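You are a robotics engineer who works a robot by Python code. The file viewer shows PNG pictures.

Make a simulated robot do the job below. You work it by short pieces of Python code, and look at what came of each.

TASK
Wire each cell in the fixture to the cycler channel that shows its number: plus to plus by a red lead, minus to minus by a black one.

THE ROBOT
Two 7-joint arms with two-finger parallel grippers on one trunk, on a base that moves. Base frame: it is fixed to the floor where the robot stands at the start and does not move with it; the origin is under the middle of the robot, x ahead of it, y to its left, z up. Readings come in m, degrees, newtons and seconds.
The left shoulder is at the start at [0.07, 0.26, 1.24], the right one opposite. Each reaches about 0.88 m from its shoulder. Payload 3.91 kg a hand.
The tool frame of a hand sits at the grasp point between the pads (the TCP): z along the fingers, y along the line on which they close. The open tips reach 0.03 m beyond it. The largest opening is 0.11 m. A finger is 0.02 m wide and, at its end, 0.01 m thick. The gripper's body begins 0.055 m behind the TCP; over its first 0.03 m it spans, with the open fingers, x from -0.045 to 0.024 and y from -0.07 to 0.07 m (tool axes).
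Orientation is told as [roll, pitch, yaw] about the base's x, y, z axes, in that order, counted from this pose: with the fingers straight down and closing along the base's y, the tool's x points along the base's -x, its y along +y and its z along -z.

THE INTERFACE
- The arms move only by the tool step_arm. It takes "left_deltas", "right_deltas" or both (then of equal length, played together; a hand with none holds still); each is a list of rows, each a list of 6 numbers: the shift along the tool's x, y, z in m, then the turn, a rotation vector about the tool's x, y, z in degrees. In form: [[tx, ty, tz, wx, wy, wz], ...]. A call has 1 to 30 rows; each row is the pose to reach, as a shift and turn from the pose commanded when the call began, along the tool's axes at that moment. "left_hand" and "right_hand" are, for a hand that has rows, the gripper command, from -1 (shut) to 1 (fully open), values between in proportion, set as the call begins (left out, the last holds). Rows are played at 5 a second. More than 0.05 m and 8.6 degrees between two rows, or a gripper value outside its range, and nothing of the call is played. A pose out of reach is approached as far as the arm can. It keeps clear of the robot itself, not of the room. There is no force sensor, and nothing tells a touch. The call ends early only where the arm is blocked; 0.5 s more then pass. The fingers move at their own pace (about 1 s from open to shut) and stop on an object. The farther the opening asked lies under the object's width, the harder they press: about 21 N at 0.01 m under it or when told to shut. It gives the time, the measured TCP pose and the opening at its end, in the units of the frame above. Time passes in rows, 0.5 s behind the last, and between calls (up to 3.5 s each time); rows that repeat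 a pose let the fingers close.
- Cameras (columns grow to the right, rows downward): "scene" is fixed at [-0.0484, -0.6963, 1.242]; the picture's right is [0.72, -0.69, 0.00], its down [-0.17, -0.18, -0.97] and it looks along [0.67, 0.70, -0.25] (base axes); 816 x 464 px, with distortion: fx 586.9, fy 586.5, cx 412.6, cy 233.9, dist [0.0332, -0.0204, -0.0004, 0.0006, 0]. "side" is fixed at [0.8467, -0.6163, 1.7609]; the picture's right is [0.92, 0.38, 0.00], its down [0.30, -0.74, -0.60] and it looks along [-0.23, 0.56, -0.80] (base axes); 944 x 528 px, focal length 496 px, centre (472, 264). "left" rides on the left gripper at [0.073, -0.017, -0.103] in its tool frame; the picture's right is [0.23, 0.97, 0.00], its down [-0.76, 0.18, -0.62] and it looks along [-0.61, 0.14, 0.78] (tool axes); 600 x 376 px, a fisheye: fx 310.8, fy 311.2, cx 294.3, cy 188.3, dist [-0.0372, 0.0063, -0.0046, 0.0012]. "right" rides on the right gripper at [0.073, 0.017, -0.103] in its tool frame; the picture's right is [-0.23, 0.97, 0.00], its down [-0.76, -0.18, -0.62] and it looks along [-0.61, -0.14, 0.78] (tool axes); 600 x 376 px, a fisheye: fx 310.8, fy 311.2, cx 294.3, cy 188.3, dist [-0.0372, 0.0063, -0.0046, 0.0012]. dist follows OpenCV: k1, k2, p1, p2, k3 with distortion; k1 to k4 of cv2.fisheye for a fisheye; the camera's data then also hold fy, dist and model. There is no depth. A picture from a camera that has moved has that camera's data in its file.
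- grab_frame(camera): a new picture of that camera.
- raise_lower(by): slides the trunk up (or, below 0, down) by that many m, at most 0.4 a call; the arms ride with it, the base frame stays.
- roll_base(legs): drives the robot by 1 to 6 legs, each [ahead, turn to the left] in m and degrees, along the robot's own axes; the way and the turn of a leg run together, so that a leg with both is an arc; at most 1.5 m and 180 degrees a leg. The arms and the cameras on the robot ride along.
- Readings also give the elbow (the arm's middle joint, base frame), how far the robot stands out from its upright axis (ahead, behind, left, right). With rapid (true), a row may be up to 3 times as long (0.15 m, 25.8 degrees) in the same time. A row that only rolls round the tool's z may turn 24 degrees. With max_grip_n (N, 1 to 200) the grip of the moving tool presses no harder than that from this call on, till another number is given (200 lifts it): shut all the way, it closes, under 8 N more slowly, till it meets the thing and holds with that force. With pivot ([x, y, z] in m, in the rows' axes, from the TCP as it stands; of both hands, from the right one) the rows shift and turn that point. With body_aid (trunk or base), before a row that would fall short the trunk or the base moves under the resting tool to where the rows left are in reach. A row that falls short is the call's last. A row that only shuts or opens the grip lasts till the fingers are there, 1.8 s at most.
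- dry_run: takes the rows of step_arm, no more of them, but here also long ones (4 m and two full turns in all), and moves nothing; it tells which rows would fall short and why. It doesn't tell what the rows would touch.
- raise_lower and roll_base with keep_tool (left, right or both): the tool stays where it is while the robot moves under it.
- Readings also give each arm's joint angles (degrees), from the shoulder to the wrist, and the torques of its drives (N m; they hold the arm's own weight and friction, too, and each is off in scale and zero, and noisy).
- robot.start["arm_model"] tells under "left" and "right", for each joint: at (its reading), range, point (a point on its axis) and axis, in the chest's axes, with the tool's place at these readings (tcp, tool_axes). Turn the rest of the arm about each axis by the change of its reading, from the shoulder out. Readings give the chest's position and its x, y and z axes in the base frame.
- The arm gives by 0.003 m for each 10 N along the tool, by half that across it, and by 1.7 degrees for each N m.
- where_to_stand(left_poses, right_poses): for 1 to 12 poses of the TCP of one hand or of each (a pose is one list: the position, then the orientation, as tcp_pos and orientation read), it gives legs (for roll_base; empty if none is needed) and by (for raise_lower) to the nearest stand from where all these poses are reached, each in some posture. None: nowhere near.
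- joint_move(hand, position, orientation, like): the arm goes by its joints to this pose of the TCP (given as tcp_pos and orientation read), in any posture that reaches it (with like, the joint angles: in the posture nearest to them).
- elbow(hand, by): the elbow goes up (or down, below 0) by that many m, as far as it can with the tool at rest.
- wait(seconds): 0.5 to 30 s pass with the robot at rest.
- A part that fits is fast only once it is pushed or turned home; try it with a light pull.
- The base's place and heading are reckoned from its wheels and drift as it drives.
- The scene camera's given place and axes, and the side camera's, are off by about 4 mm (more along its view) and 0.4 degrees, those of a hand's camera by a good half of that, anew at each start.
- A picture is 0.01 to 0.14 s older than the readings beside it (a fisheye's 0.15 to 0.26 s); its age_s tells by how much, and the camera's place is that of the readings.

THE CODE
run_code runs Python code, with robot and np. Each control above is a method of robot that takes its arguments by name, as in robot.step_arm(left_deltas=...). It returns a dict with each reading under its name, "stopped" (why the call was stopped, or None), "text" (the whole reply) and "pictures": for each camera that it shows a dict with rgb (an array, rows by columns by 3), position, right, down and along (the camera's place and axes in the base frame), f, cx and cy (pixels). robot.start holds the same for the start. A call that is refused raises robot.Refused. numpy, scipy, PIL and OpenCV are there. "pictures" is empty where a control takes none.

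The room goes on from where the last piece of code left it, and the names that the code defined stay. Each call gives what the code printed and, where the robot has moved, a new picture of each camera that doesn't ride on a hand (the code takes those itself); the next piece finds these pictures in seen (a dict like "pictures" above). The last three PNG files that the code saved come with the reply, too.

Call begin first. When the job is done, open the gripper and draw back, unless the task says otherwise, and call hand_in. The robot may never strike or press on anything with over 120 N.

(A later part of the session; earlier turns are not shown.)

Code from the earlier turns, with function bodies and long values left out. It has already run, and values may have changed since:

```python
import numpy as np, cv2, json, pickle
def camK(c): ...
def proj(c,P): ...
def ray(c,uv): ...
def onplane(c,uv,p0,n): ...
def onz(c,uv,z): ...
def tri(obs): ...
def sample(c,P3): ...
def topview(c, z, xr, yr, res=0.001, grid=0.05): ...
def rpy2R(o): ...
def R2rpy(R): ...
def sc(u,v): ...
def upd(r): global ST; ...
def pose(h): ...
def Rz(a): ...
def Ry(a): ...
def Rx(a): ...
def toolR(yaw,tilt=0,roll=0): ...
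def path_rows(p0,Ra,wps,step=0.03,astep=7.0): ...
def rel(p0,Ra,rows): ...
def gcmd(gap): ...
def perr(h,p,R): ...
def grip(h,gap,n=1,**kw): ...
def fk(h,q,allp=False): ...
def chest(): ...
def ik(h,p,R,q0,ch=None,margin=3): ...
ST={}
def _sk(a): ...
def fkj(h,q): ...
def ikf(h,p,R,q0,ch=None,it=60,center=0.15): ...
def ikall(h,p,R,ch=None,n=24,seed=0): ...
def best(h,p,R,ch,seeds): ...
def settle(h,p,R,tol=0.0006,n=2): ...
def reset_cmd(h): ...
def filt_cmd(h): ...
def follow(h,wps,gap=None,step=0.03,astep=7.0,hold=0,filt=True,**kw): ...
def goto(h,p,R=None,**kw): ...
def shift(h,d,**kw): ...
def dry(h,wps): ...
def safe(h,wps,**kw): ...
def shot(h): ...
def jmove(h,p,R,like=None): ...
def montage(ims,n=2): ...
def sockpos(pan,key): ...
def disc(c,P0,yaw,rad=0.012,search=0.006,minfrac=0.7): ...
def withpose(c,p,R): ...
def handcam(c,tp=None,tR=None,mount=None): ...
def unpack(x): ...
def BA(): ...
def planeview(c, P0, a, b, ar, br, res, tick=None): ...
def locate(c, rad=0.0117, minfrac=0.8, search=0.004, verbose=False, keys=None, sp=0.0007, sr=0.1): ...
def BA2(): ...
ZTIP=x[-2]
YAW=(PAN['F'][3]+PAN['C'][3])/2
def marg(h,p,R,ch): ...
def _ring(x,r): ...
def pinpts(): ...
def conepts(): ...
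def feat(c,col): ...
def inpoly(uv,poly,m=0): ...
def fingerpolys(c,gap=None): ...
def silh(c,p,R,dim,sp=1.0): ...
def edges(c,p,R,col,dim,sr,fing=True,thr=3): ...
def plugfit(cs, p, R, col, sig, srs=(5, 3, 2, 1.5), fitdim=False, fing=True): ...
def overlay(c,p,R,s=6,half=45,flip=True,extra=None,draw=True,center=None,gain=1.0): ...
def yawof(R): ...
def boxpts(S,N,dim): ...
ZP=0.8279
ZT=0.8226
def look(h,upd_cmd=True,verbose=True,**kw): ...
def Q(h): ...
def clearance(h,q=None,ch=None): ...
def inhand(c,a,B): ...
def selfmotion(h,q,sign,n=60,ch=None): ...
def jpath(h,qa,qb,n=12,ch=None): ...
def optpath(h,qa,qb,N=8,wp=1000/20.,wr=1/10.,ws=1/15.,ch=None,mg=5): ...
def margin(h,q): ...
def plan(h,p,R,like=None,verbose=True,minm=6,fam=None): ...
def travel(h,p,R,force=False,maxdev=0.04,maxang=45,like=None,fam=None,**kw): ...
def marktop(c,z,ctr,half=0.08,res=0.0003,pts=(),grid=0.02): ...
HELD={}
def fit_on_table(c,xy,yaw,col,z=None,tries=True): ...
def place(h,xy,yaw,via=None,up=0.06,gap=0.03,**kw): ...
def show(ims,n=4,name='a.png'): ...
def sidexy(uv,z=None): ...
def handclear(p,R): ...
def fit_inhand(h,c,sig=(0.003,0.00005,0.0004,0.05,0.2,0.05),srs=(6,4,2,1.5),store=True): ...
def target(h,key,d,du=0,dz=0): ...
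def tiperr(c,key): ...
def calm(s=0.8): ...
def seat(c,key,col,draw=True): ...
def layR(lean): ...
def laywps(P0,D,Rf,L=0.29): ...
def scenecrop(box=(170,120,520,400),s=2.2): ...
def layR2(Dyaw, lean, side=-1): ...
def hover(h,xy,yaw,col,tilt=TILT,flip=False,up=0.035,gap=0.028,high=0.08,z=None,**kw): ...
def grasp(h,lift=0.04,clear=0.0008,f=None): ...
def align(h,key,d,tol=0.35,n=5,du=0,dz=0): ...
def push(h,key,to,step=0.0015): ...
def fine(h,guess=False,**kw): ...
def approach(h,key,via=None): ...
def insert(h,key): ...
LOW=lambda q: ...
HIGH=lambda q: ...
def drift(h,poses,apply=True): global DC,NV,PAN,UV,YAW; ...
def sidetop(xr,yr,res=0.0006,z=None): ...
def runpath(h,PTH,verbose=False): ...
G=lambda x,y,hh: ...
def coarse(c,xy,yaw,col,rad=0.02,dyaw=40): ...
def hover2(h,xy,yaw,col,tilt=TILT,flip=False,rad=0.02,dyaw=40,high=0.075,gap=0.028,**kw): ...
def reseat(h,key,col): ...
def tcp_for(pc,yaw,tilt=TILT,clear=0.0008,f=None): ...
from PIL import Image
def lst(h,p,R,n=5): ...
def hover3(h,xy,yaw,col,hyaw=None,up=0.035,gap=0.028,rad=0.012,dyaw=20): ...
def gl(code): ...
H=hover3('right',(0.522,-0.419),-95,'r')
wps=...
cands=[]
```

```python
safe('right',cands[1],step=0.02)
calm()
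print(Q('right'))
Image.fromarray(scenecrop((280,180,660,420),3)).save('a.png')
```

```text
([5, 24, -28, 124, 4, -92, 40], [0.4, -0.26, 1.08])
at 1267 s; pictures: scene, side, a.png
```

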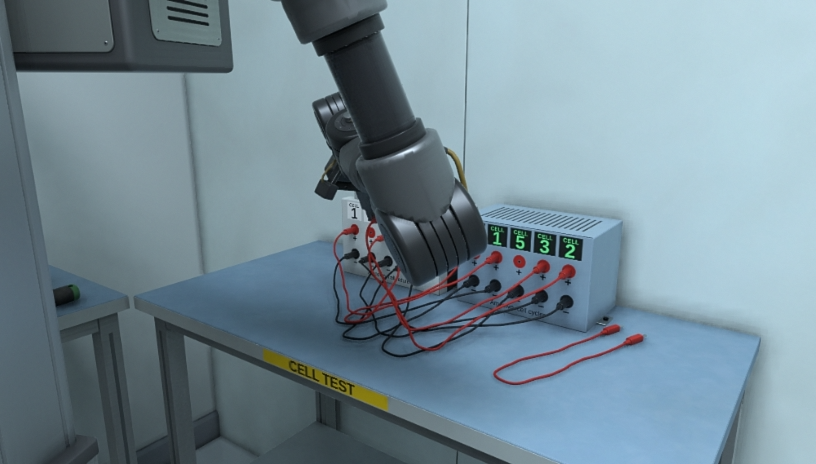

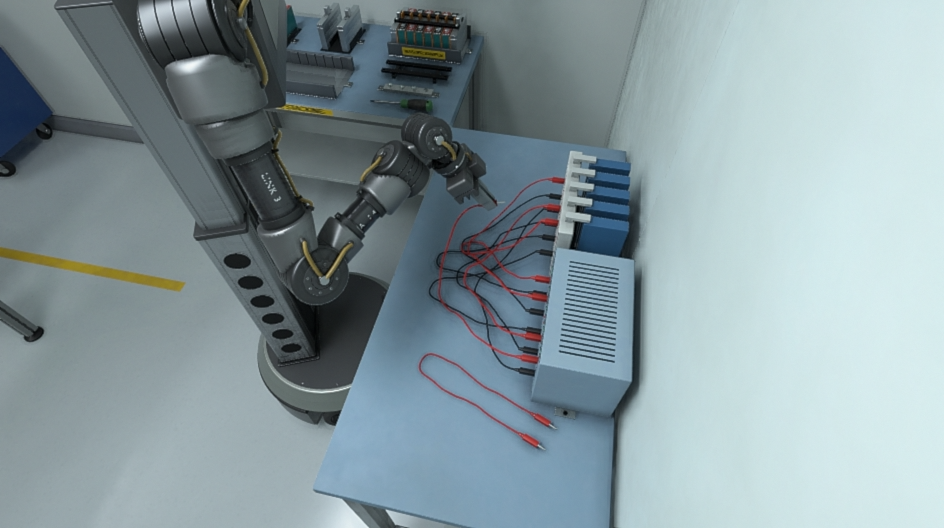

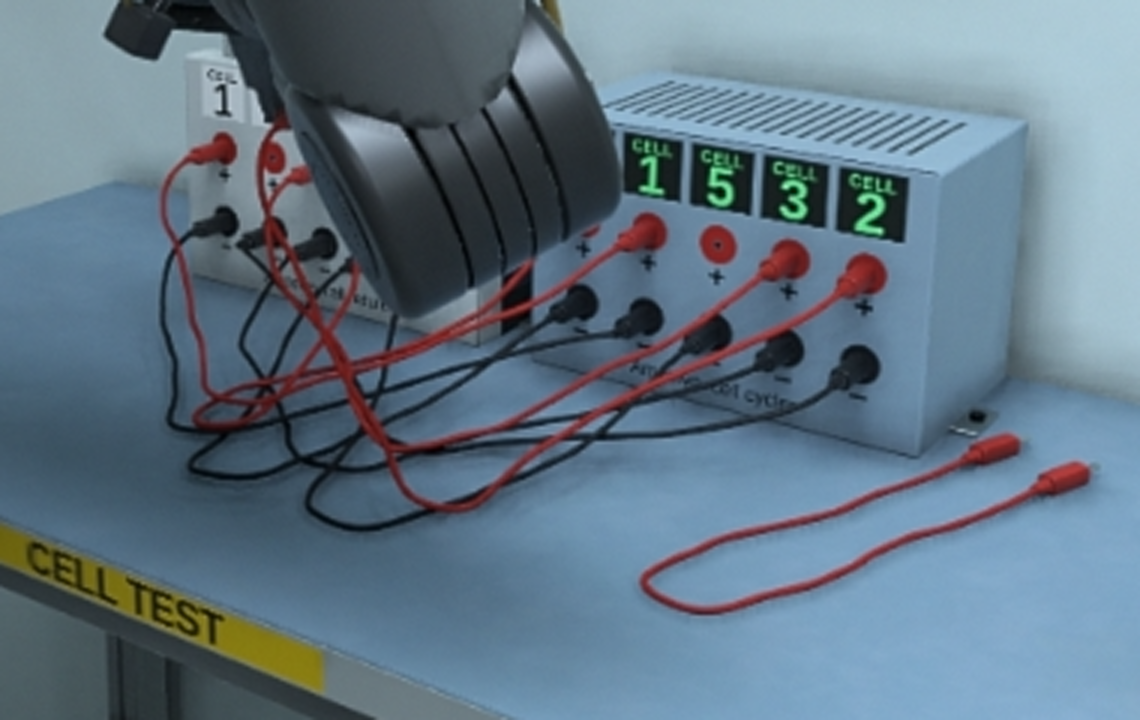

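```python
safe('right',[((0.61,0.17,1.04),toolR(20,30)),((0.635,0.225,1.005),toolR(YAW+3,27))],step=0.02)
calm()
print(Q('right'))
Image.fromarray(scenecrop((280,180,660,420),3)).save('a.png')
c=shot('right'); Image.fromarray(c['rgb']).resize((1200,752)).rotate(180).save('b.png')
```

```text
([28, 8, -39, 90, 4, -93, 53], [0.45, -0.09, 1.11])
at 1270 s; pictures: scene, side, a.png, b.png
```

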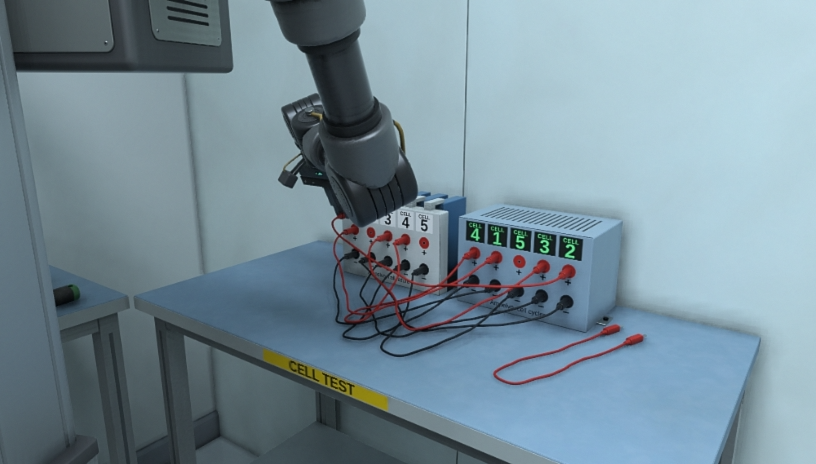

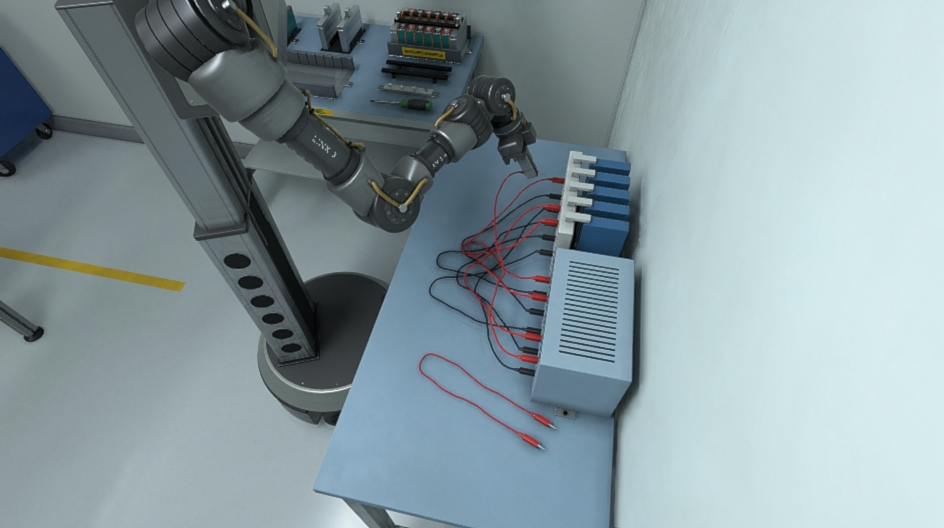

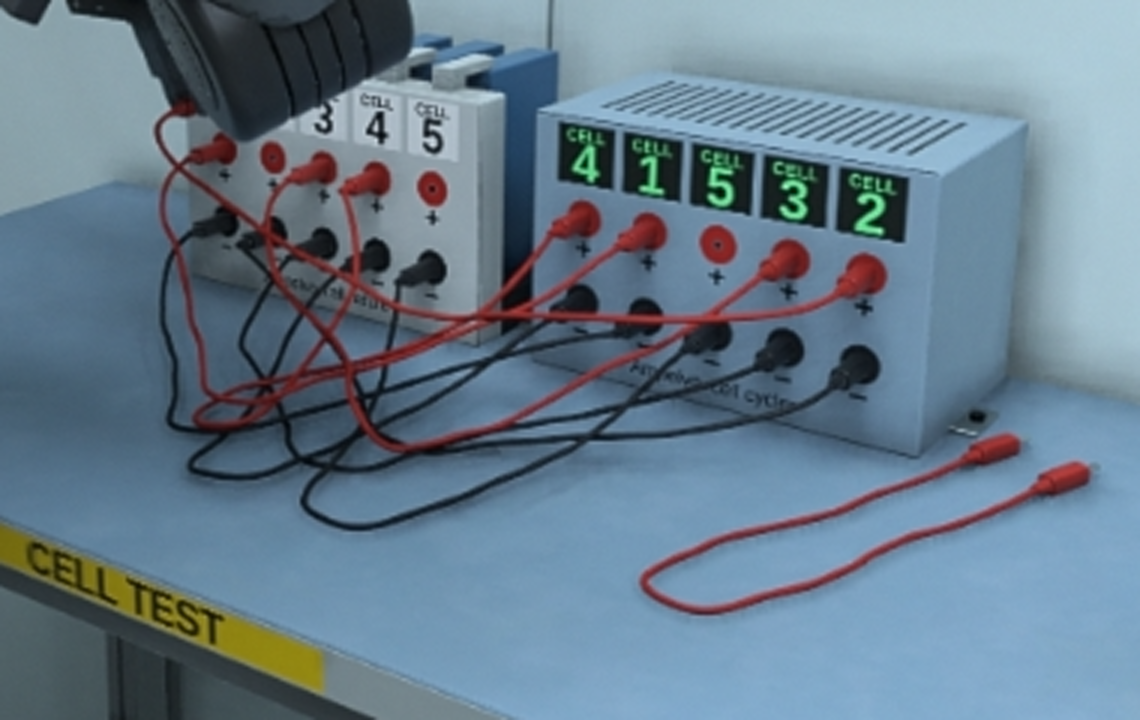

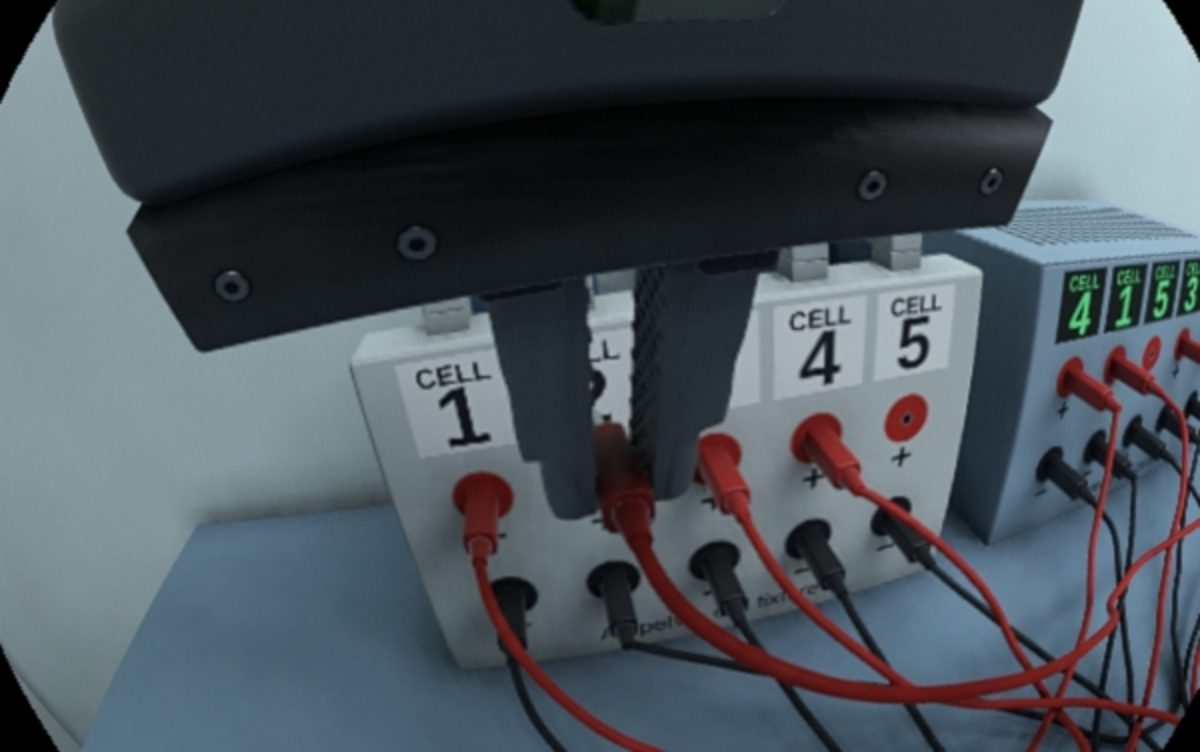

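```python
approach('right',('F',1,1))
show(HELD['right']['ims'],name='c.png')
c=shot('right'); Image.fromarray(c['rgb']).resize((1200,752)).rotate(180).save('a.png')
```

```text
in hand [ 0.969  -0.0703 24.8603] {'n': 35, 'med': 0.19, 'd': array([-0.44, -0.02, -0.14,  0.  ,  0.11,  0.01])} ([30, 5, -35, 74, 4, -82, 52], [0.45, -0.06, 1.12]) 0.123
  align [-3.46 -0.48  0.17] [-0.11 -0.    0.1 ] 11 0.1
  align [-3.12  1.08  0.96] [-0.12 -0.03  0.11] 10 0.06
  align [-3.4  -0.47  0.54] [ 0.28  0.24 -0.35] 11 0.13
  align [-3.77  0.66  0.72] [ 0.18 -0.27  0.16] 11 0.24
at 1279 s; pictures: scene, side, c.png, a.png
```

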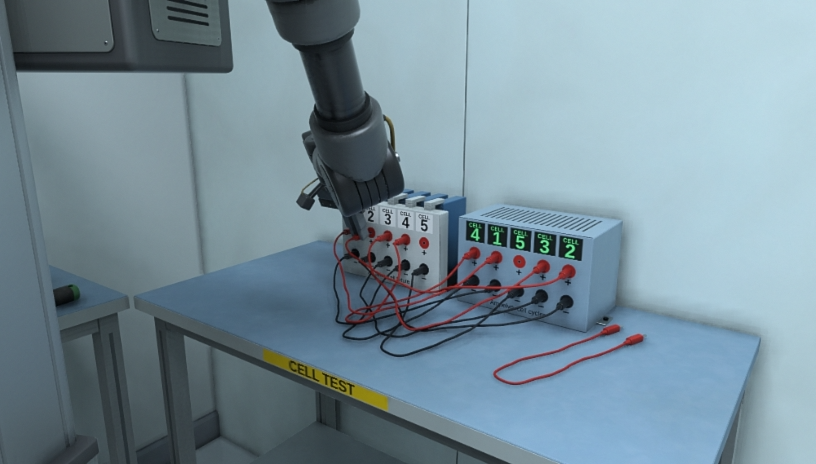

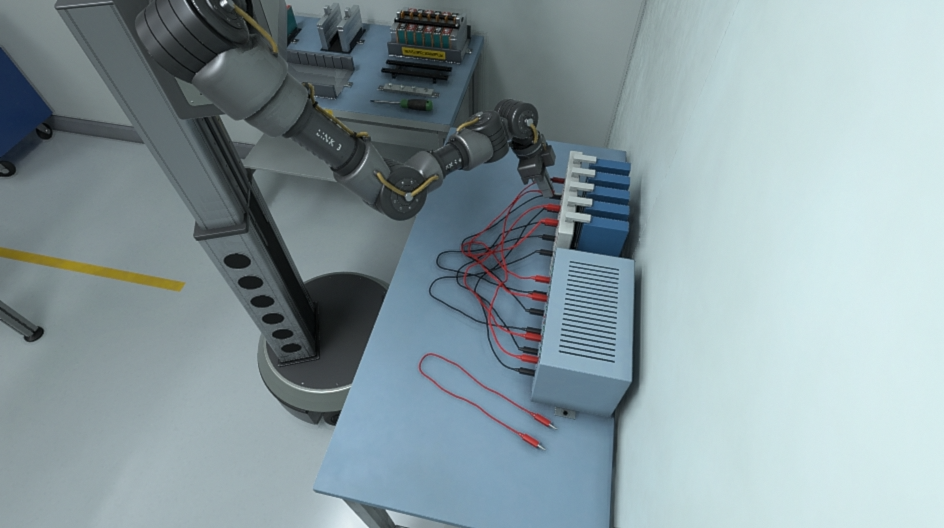

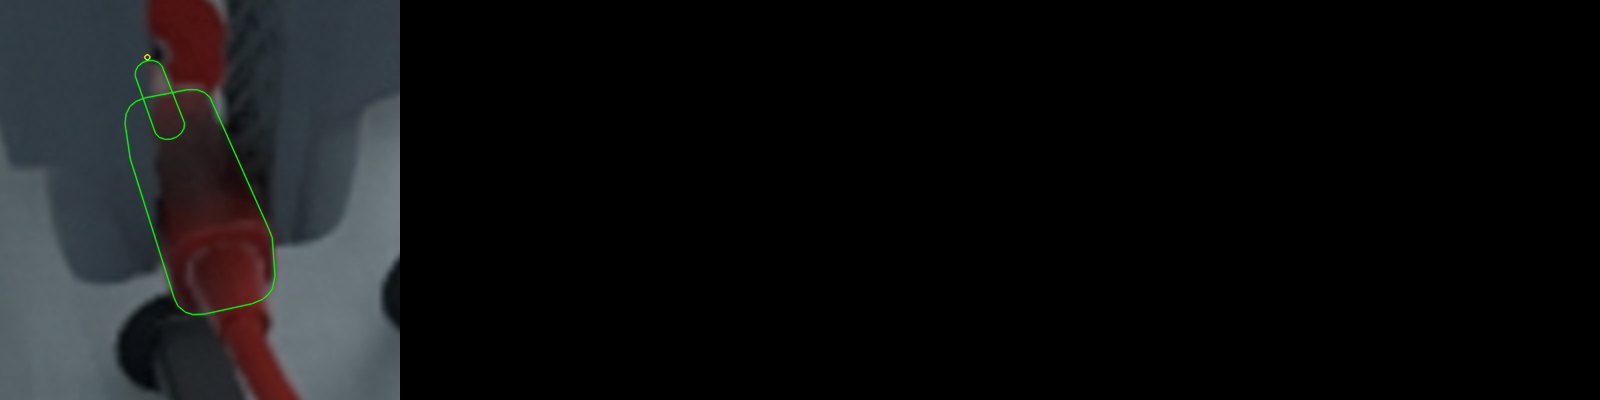

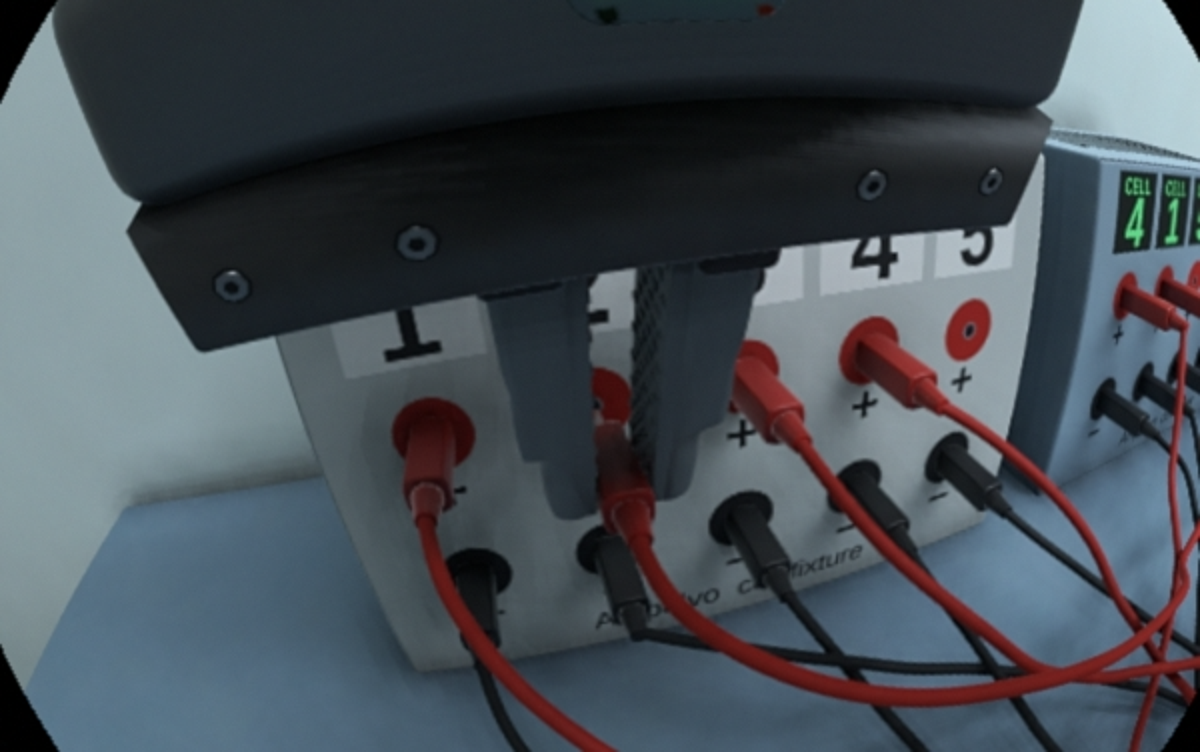

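```python
insert('right',('F',1,1))
print(pose('right')[0],Q('right'))
```

```text
cmd 4.0 is [3.32 0.38 0.82] n 10 slip [ 0.23 -0.01] t6 0.51 gap 0.011
  cmd 11.0 is [9.38 0.38 0.85] n 11 slip [0.36 0.04] t6 0.58 gap 0.011
  cmd 21.0 is [15.9   0.4   0.85] n 12 slip [0.41 0.12] t6 1.14 gap 0.011
  cmd 23.5 is [15.88  0.39  0.85] n 12 slip [0.43 0.11] t6 1.57 gap 0.011
  cmd 13.7 is [15.96  0.34  0.86] n 11 slip [0.42 0.12] t6 -0.02 gap 0.011
  cmd 20.4 is [15.88  0.39  0.88] n 12 slip [0.42 0.14] t6 1.17 gap 0.011
  home at 15.9, the pull moved it -0.08, tcp 25.8 from the panel
  seat [ 1.09 -0.16  0.01 -2.65  0.11 -1.35] 62 0.18
[0.6617 0.2316 1.0049] ([30, 6, -34, 84, 5, -92, 51], [0.46, -0.06, 1.12])
at 1296 s; pictures: scene, side, a.png
```

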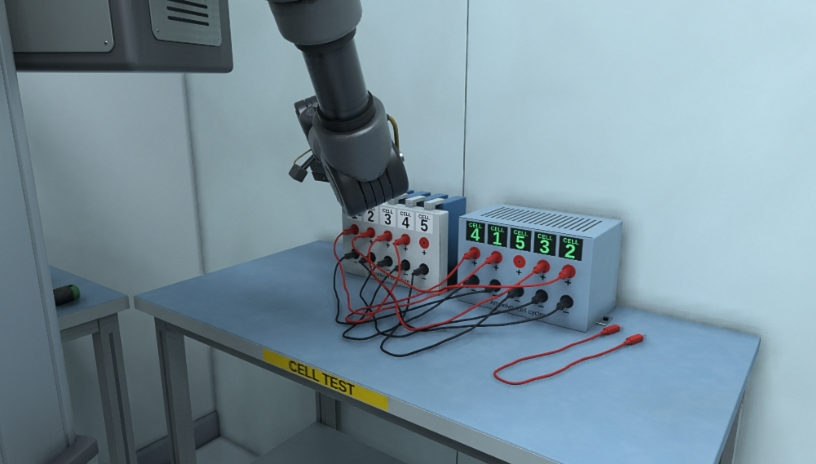

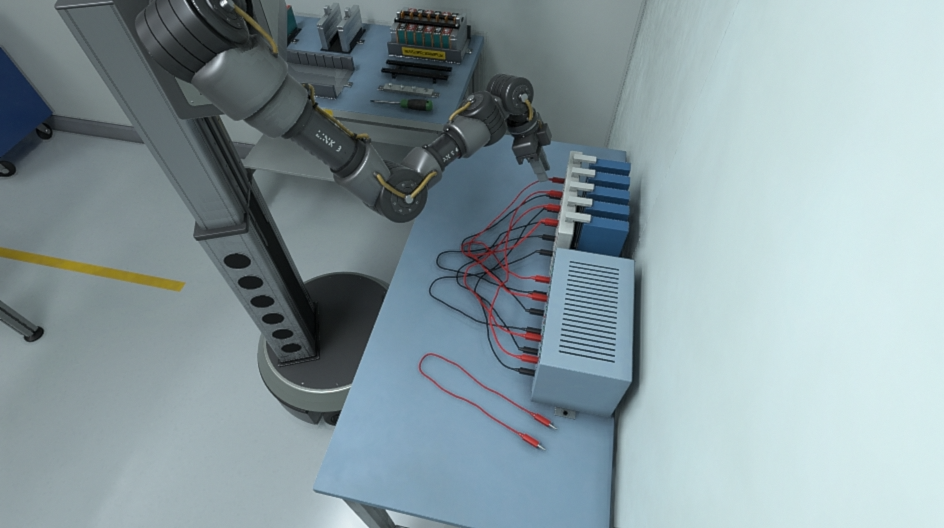

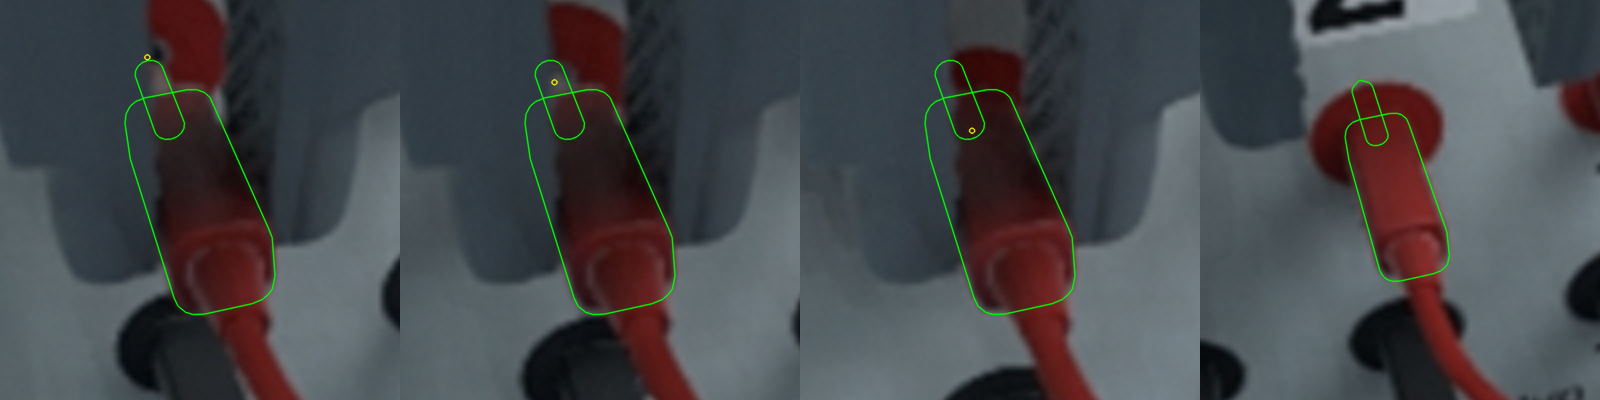

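```python
for xy,yaw in [((0.835,-0.294),-9),((0.845,-0.248),-8)]:
    p,R=tcp_for(np.array([xy[0],xy[1],ZP]),yaw,25); print(handclear(p,R))
safe('right',[((0.63,0.12,1.02),toolR(20,28))])
travel('right',np.array((0.60,-0.08,1.03)),toolR(80,10),force=True,fam=HIGH,maxdev=0.05)
zp=ZT+ZTIP+0.0007
pp=np.array([0.578,-0.228,zp]); Rp=toolR(90,0)
safe('right',[(pp+[0,0,0.12],Rp),(pp+[0,-0.01,0.055],Rp)],gap=0.024)
calm()
c=shot('right')
Image.fromarray(topview(c,ZT+0.002,(0.50,0.70),(-0.32,-0.10),0.0003)).save('a.png')
print(pose('right')[0],Q('right'))
```

```text
0.0
0.0
plan right [  79.   66. -109.  122.  -56.  -20.   95.] dev 0.030 ang 24 clear 0.200 margin 22 zmin 1.012 n 3
[ 0.5769 -0.239   0.9066] ([59, 73, -115, 108, -38, -23, 60], [0.57, -0.4, 1.35])
at 1305 s; pictures: scene, side, a.png
```

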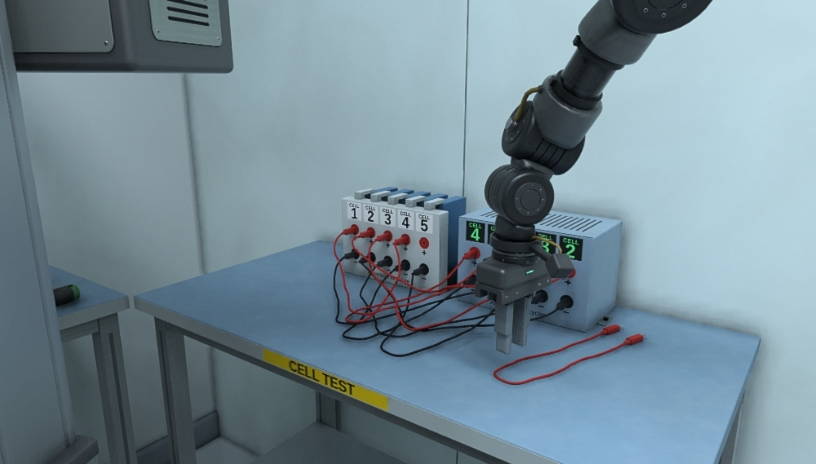

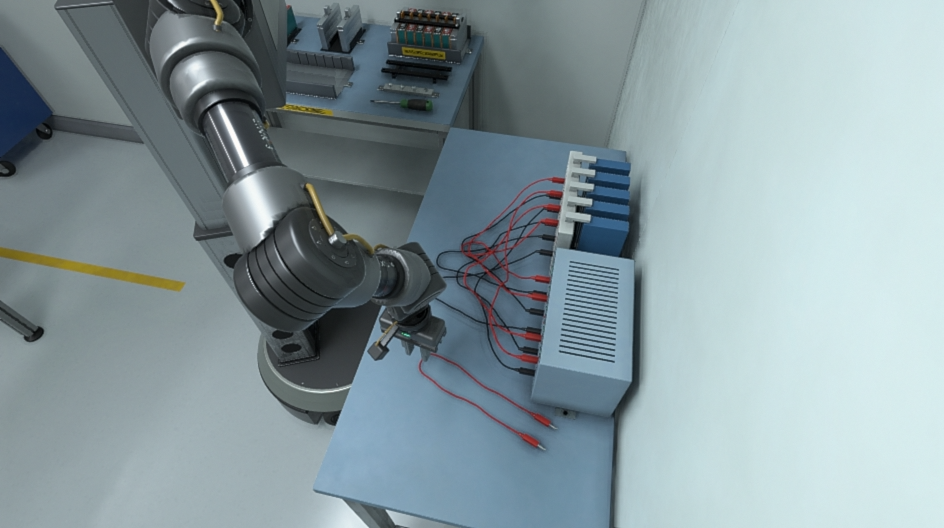

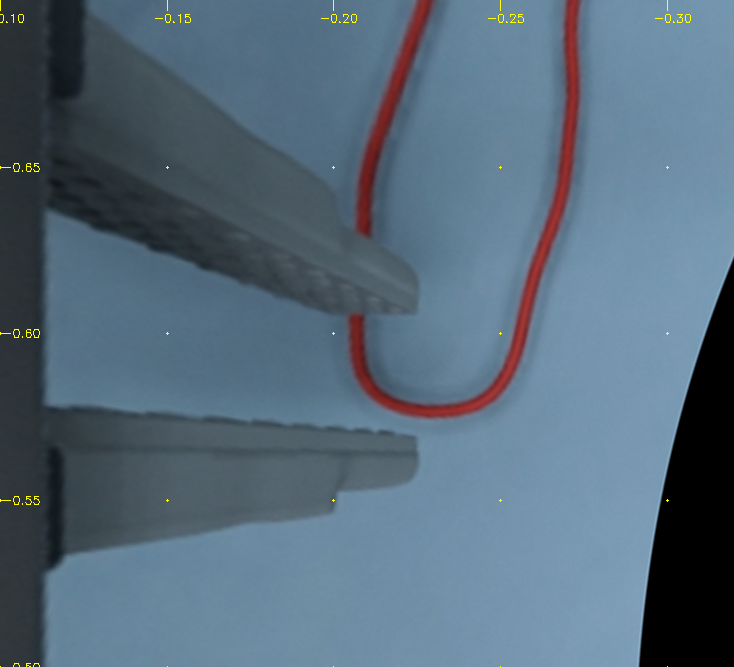

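```python
pp=np.array([0.5775,-0.230,zp])
lift=[((0.585,-0.245,0.91),Rp),((0.61,-0.28,0.98),Rp),((0.65,-0.32,1.06),Rp),((0.70,-0.355,1.14),Rp),((0.76,-0.375,1.19),Rp)]
print(dry('right',[(pp,Rp)]+lift))
safe('right',[(pp+[0,0,0.015],Rp),(pp,Rp)],step=0.012)
grip('right',0.0)
print(ST['right_finger_gap'])
safe('right',lift,step=0.02)
calm(1.5)
print(ST['right_finger_gap'],Q('right'))
Image.fromarray(scenecrop((460,100,800,440),3)).save('b.png')
```

```text
every row is in reach
0.0029
0.0029 ([-16, 104, 0, 83, -74, 15, 33], [0.53, -0.44, 1.5])
at 1316 s; pictures: scene, side, b.png
```

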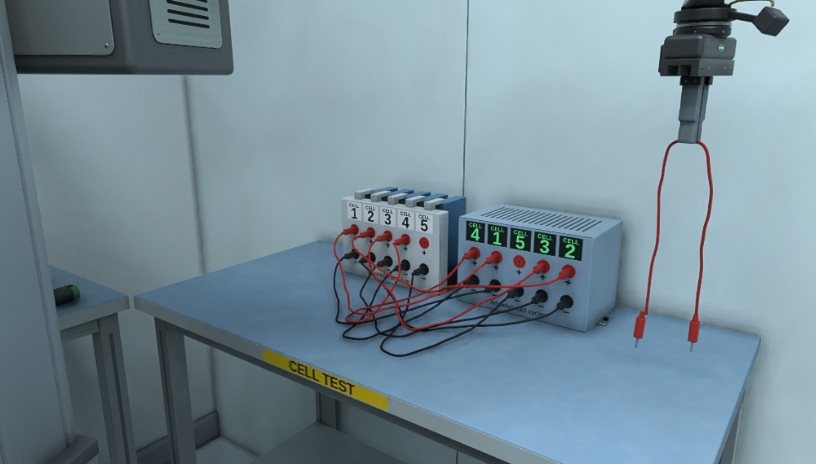

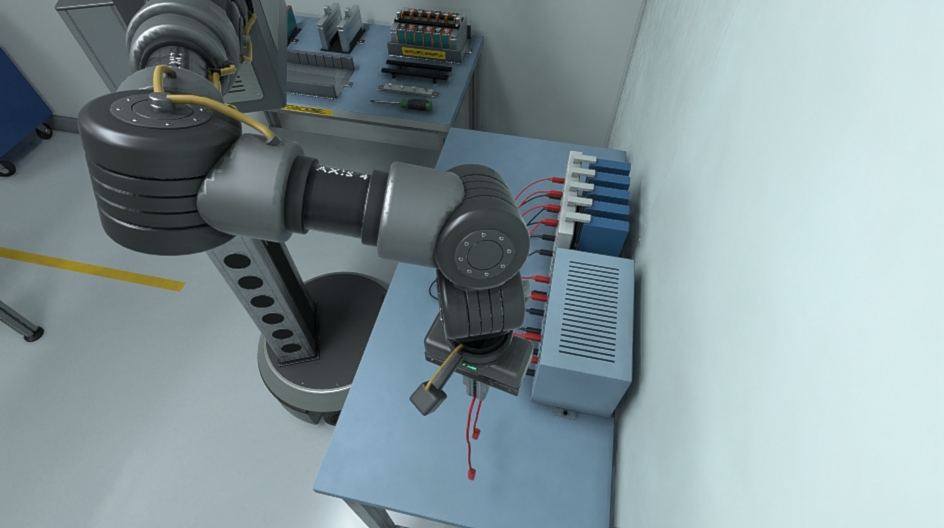

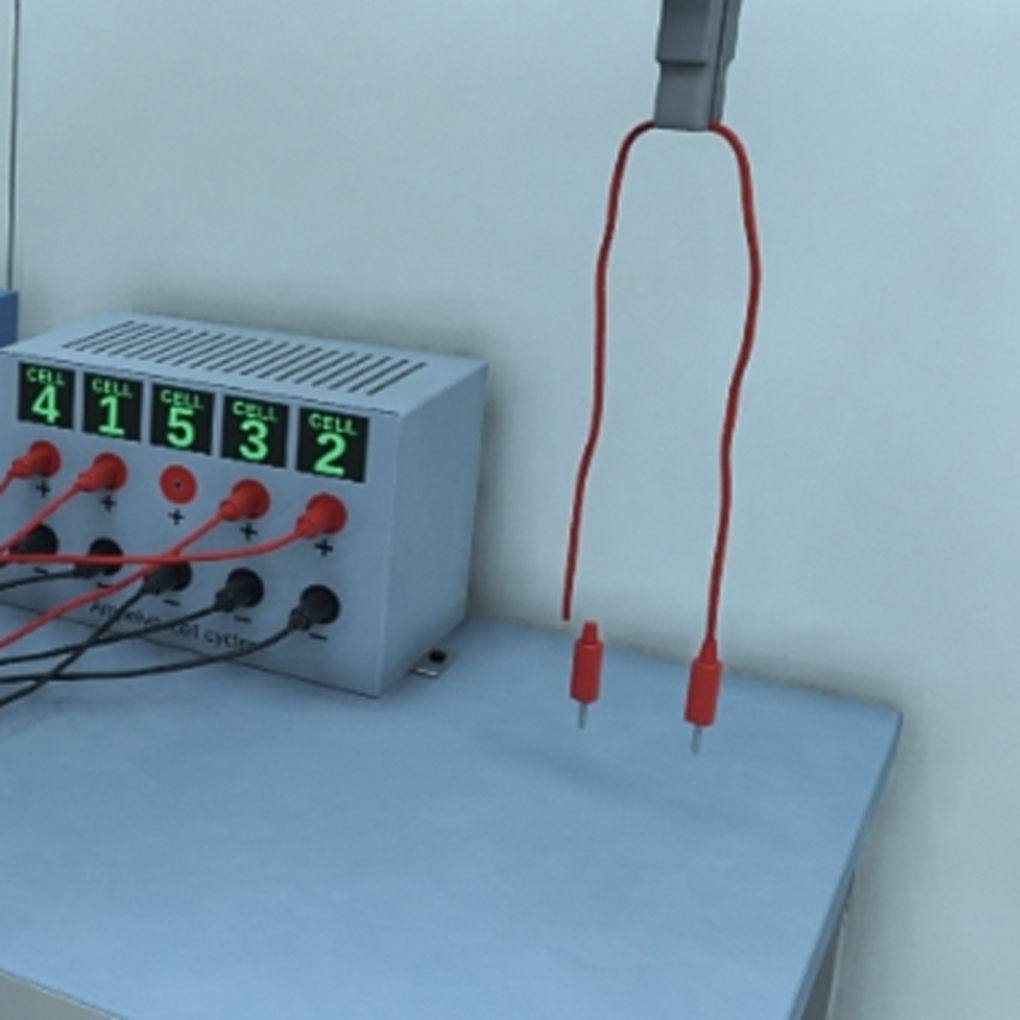

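```python
S0=np.array([0.825,-0.372,1.185])
safe('right',[(S0,Rp)],step=0.008)
calm(4)
Image.fromarray(scenecrop((460,100,816,440),3)).save('a.png')
Lr=0.30; ztouch=zp+0.305
wl=[(np.array([S0[0],S0[1],ztouch]),Rp)]
for th in np.radians([5,12,20,30,40,50,60,70,80,88.5]):
    wl.append((np.array([S0[0]-Lr*np.sin(th),S0[1],zp+0.305*np.cos(th)-0.012*np.sin(2*th)]),Rp))
print(dry('right',wl),wl[-1][0])
safe('right',wl,step=0.012)
calm(0.5)
grip('right',0.024)
safe('right',[(wl[-1][0]+[0,0,0.08],Rp)],step=0.015)
calm()
Image.fromarray(sidetop((0.45,0.95),(-0.52,-0.1),res=0.0006)).save('b.png')
```

```text
every row is in reach [ 0.5251 -0.372   0.8572]
at 1339 s; pictures: scene, side, a.png, b.png
```

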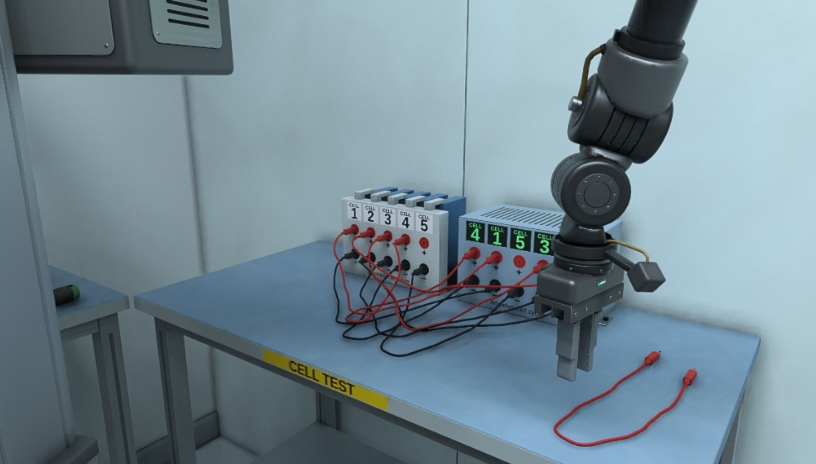

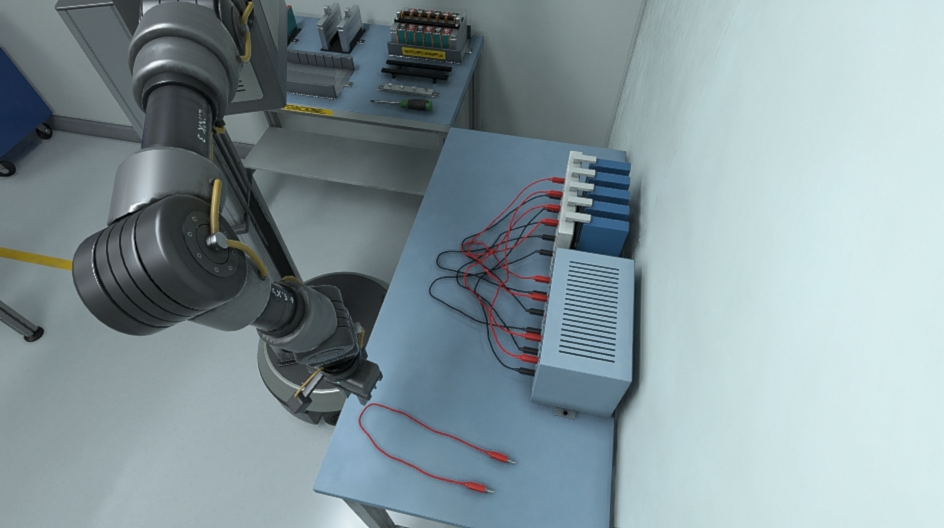

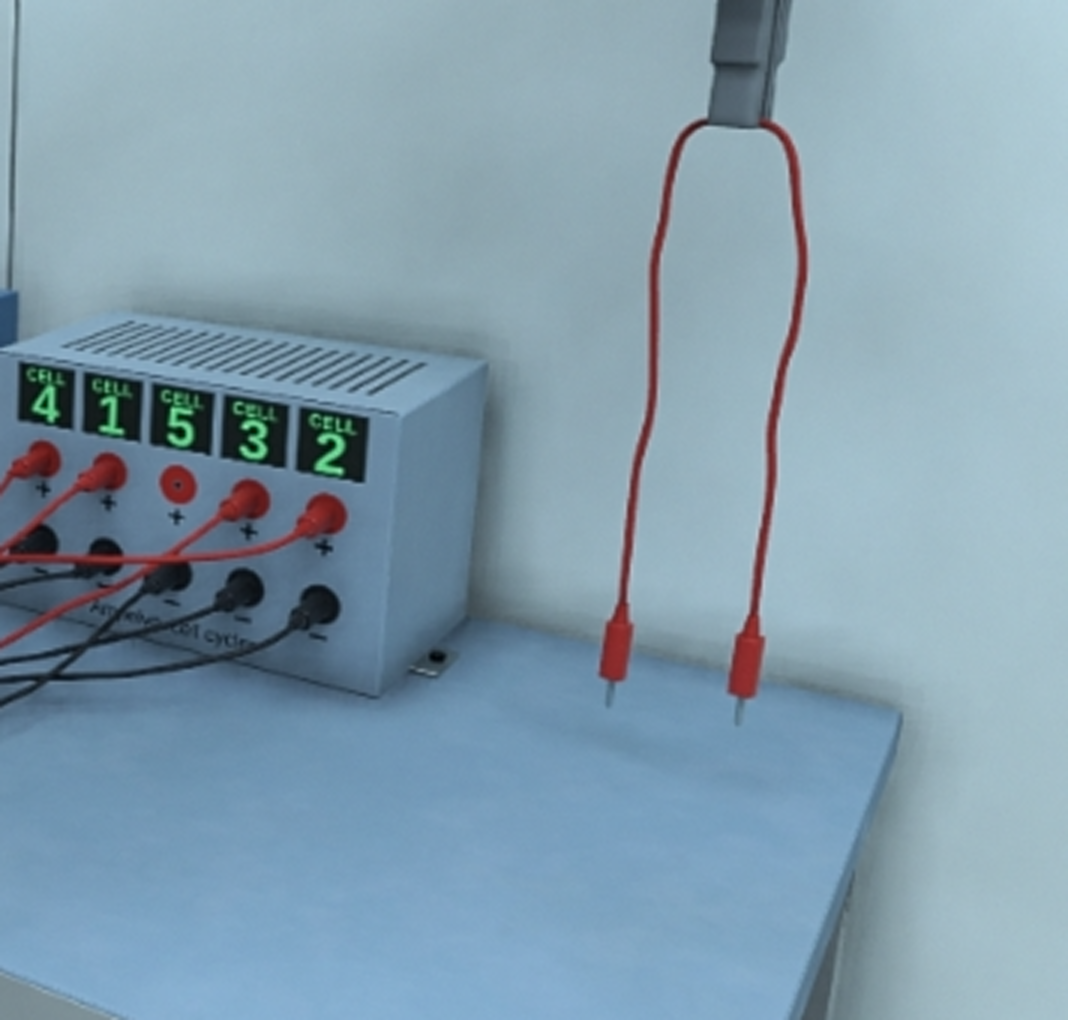

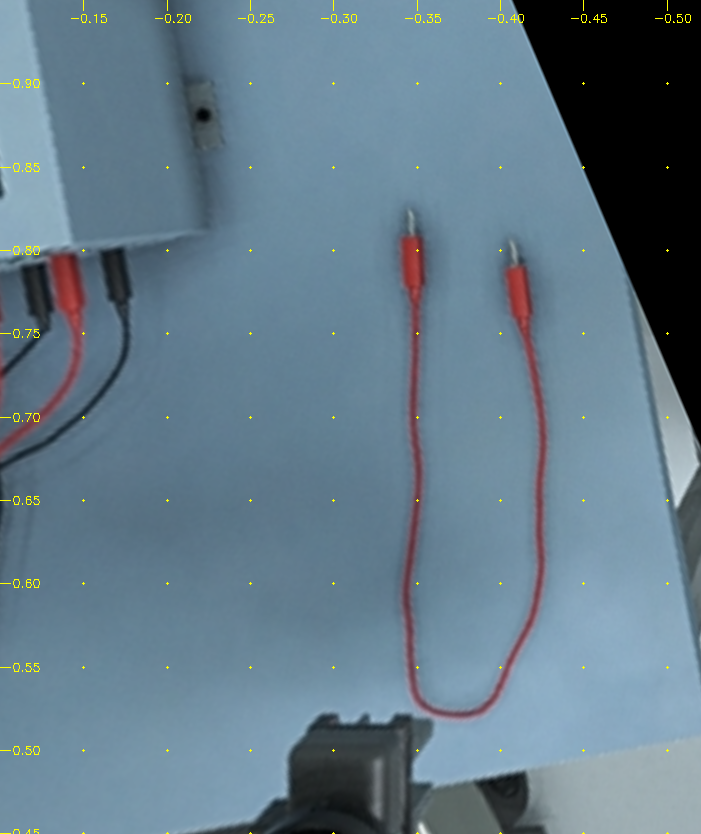

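```python
wps=[((0.62,-0.36,0.96),toolR(50,15)),((0.76,-0.345,0.94),toolR(3,25))]
print(dry('right',wps))
safe('right',wps,gap=0.028)
print(Q('right'))
H=hover3('right',(0.793,-0.345),3,'r')
H['a']=H['a']-0.0007*np.array([np.cos(np.radians(H['yaw'])),np.sin(np.radians(H['yaw'])),0])
grasp('right',lift=0.04)
show(H['ims'],name='b.png')
print(Q('right'))
```

```text
every row is in reach
([11, 82, -56, 87, -23, -18, 117], [0.52, -0.45, 1.35])
locate right 2 [-0.01 -0.06  0.67 -0.01 -0.03 -0.  ] 0.018931121520033678
plug [ 0.7934 -0.3469] 3.1 {'n': 119, 'med': 0.19, 'd': array([ 0.44,  0.04, -0.01, -0.02,  0.02,  0.06]), 'frac': 0.86}
grasp: table [-0.0131  0.     25.9368] n 1 fit [-0.7992 -0.0316 25.9779] {'n': 30, 'med': 0.18, 'd': array([ 0.73, -0.03,  0.29, -0.  ,  0.08,  0.01])} gap 0.011 0.011
([14, 73, -57, 73, -22, -15, 110], [0.52, -0.43, 1.3])
at 1350 s; pictures: scene, side, b.png
```

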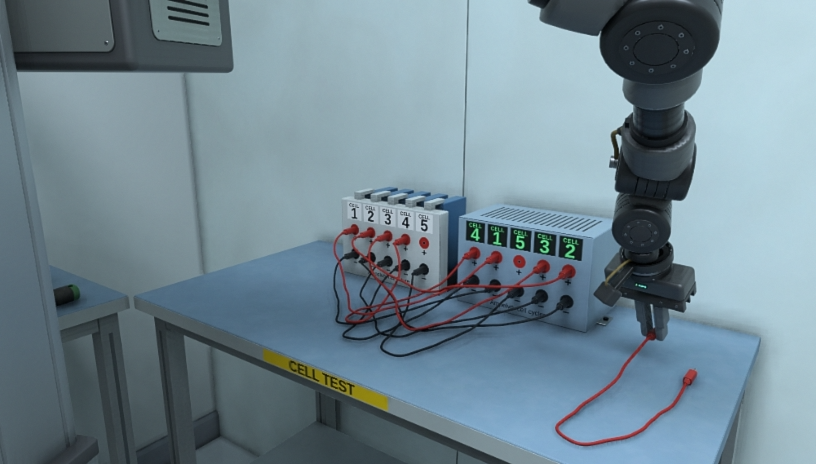

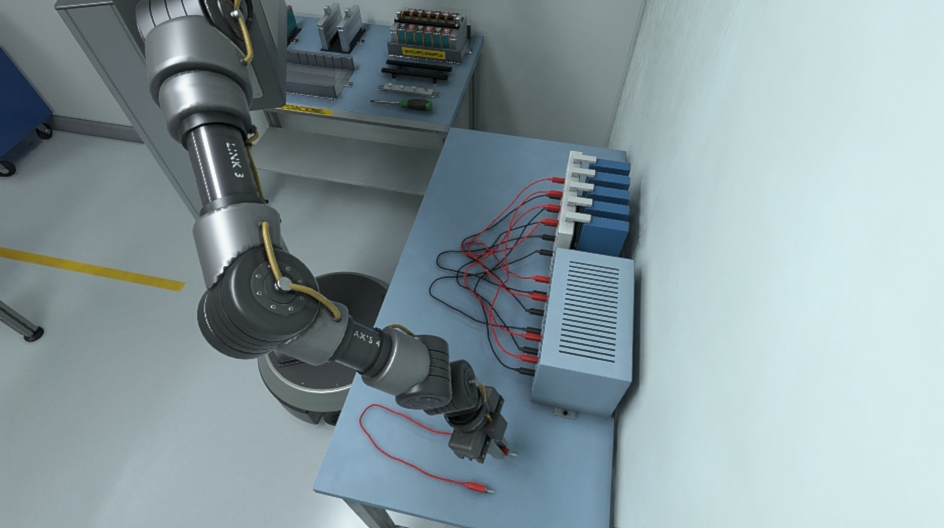

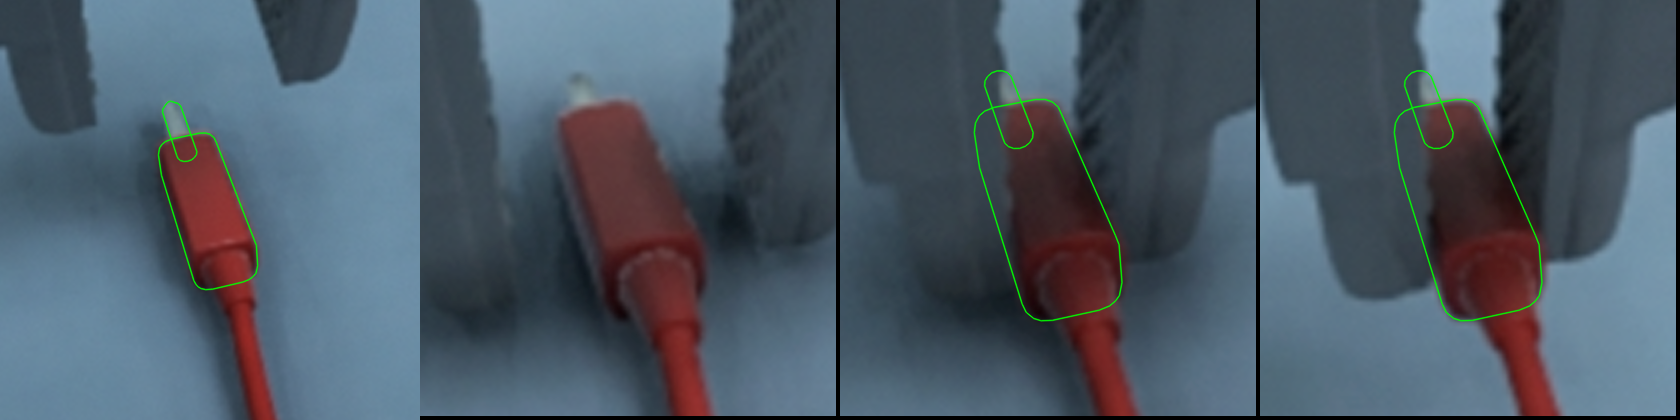

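```python
wps=[((0.74,-0.31,0.96),toolR(8,25)),((0.68,-0.22,1.01),toolR(15,25)),((0.70,-0.113,1.0),toolR(YAW+3,26))]
print(dry('right',wps))
safe('right',wps,step=0.02)
calm()
print(Q('right'))
c=shot('right'); Image.fromarray(c['rgb']).resize((1200,752)).rotate(180).save('a.png')
Image.fromarray(scenecrop((400,180,780,464),3)).save('b.png')
```

```text
every row is in reach
([31, 65, -52, 112, -61, -47, 136], [0.56, -0.38, 1.28])
at 1355 s; pictures: scene, side, a.png, b.png
```

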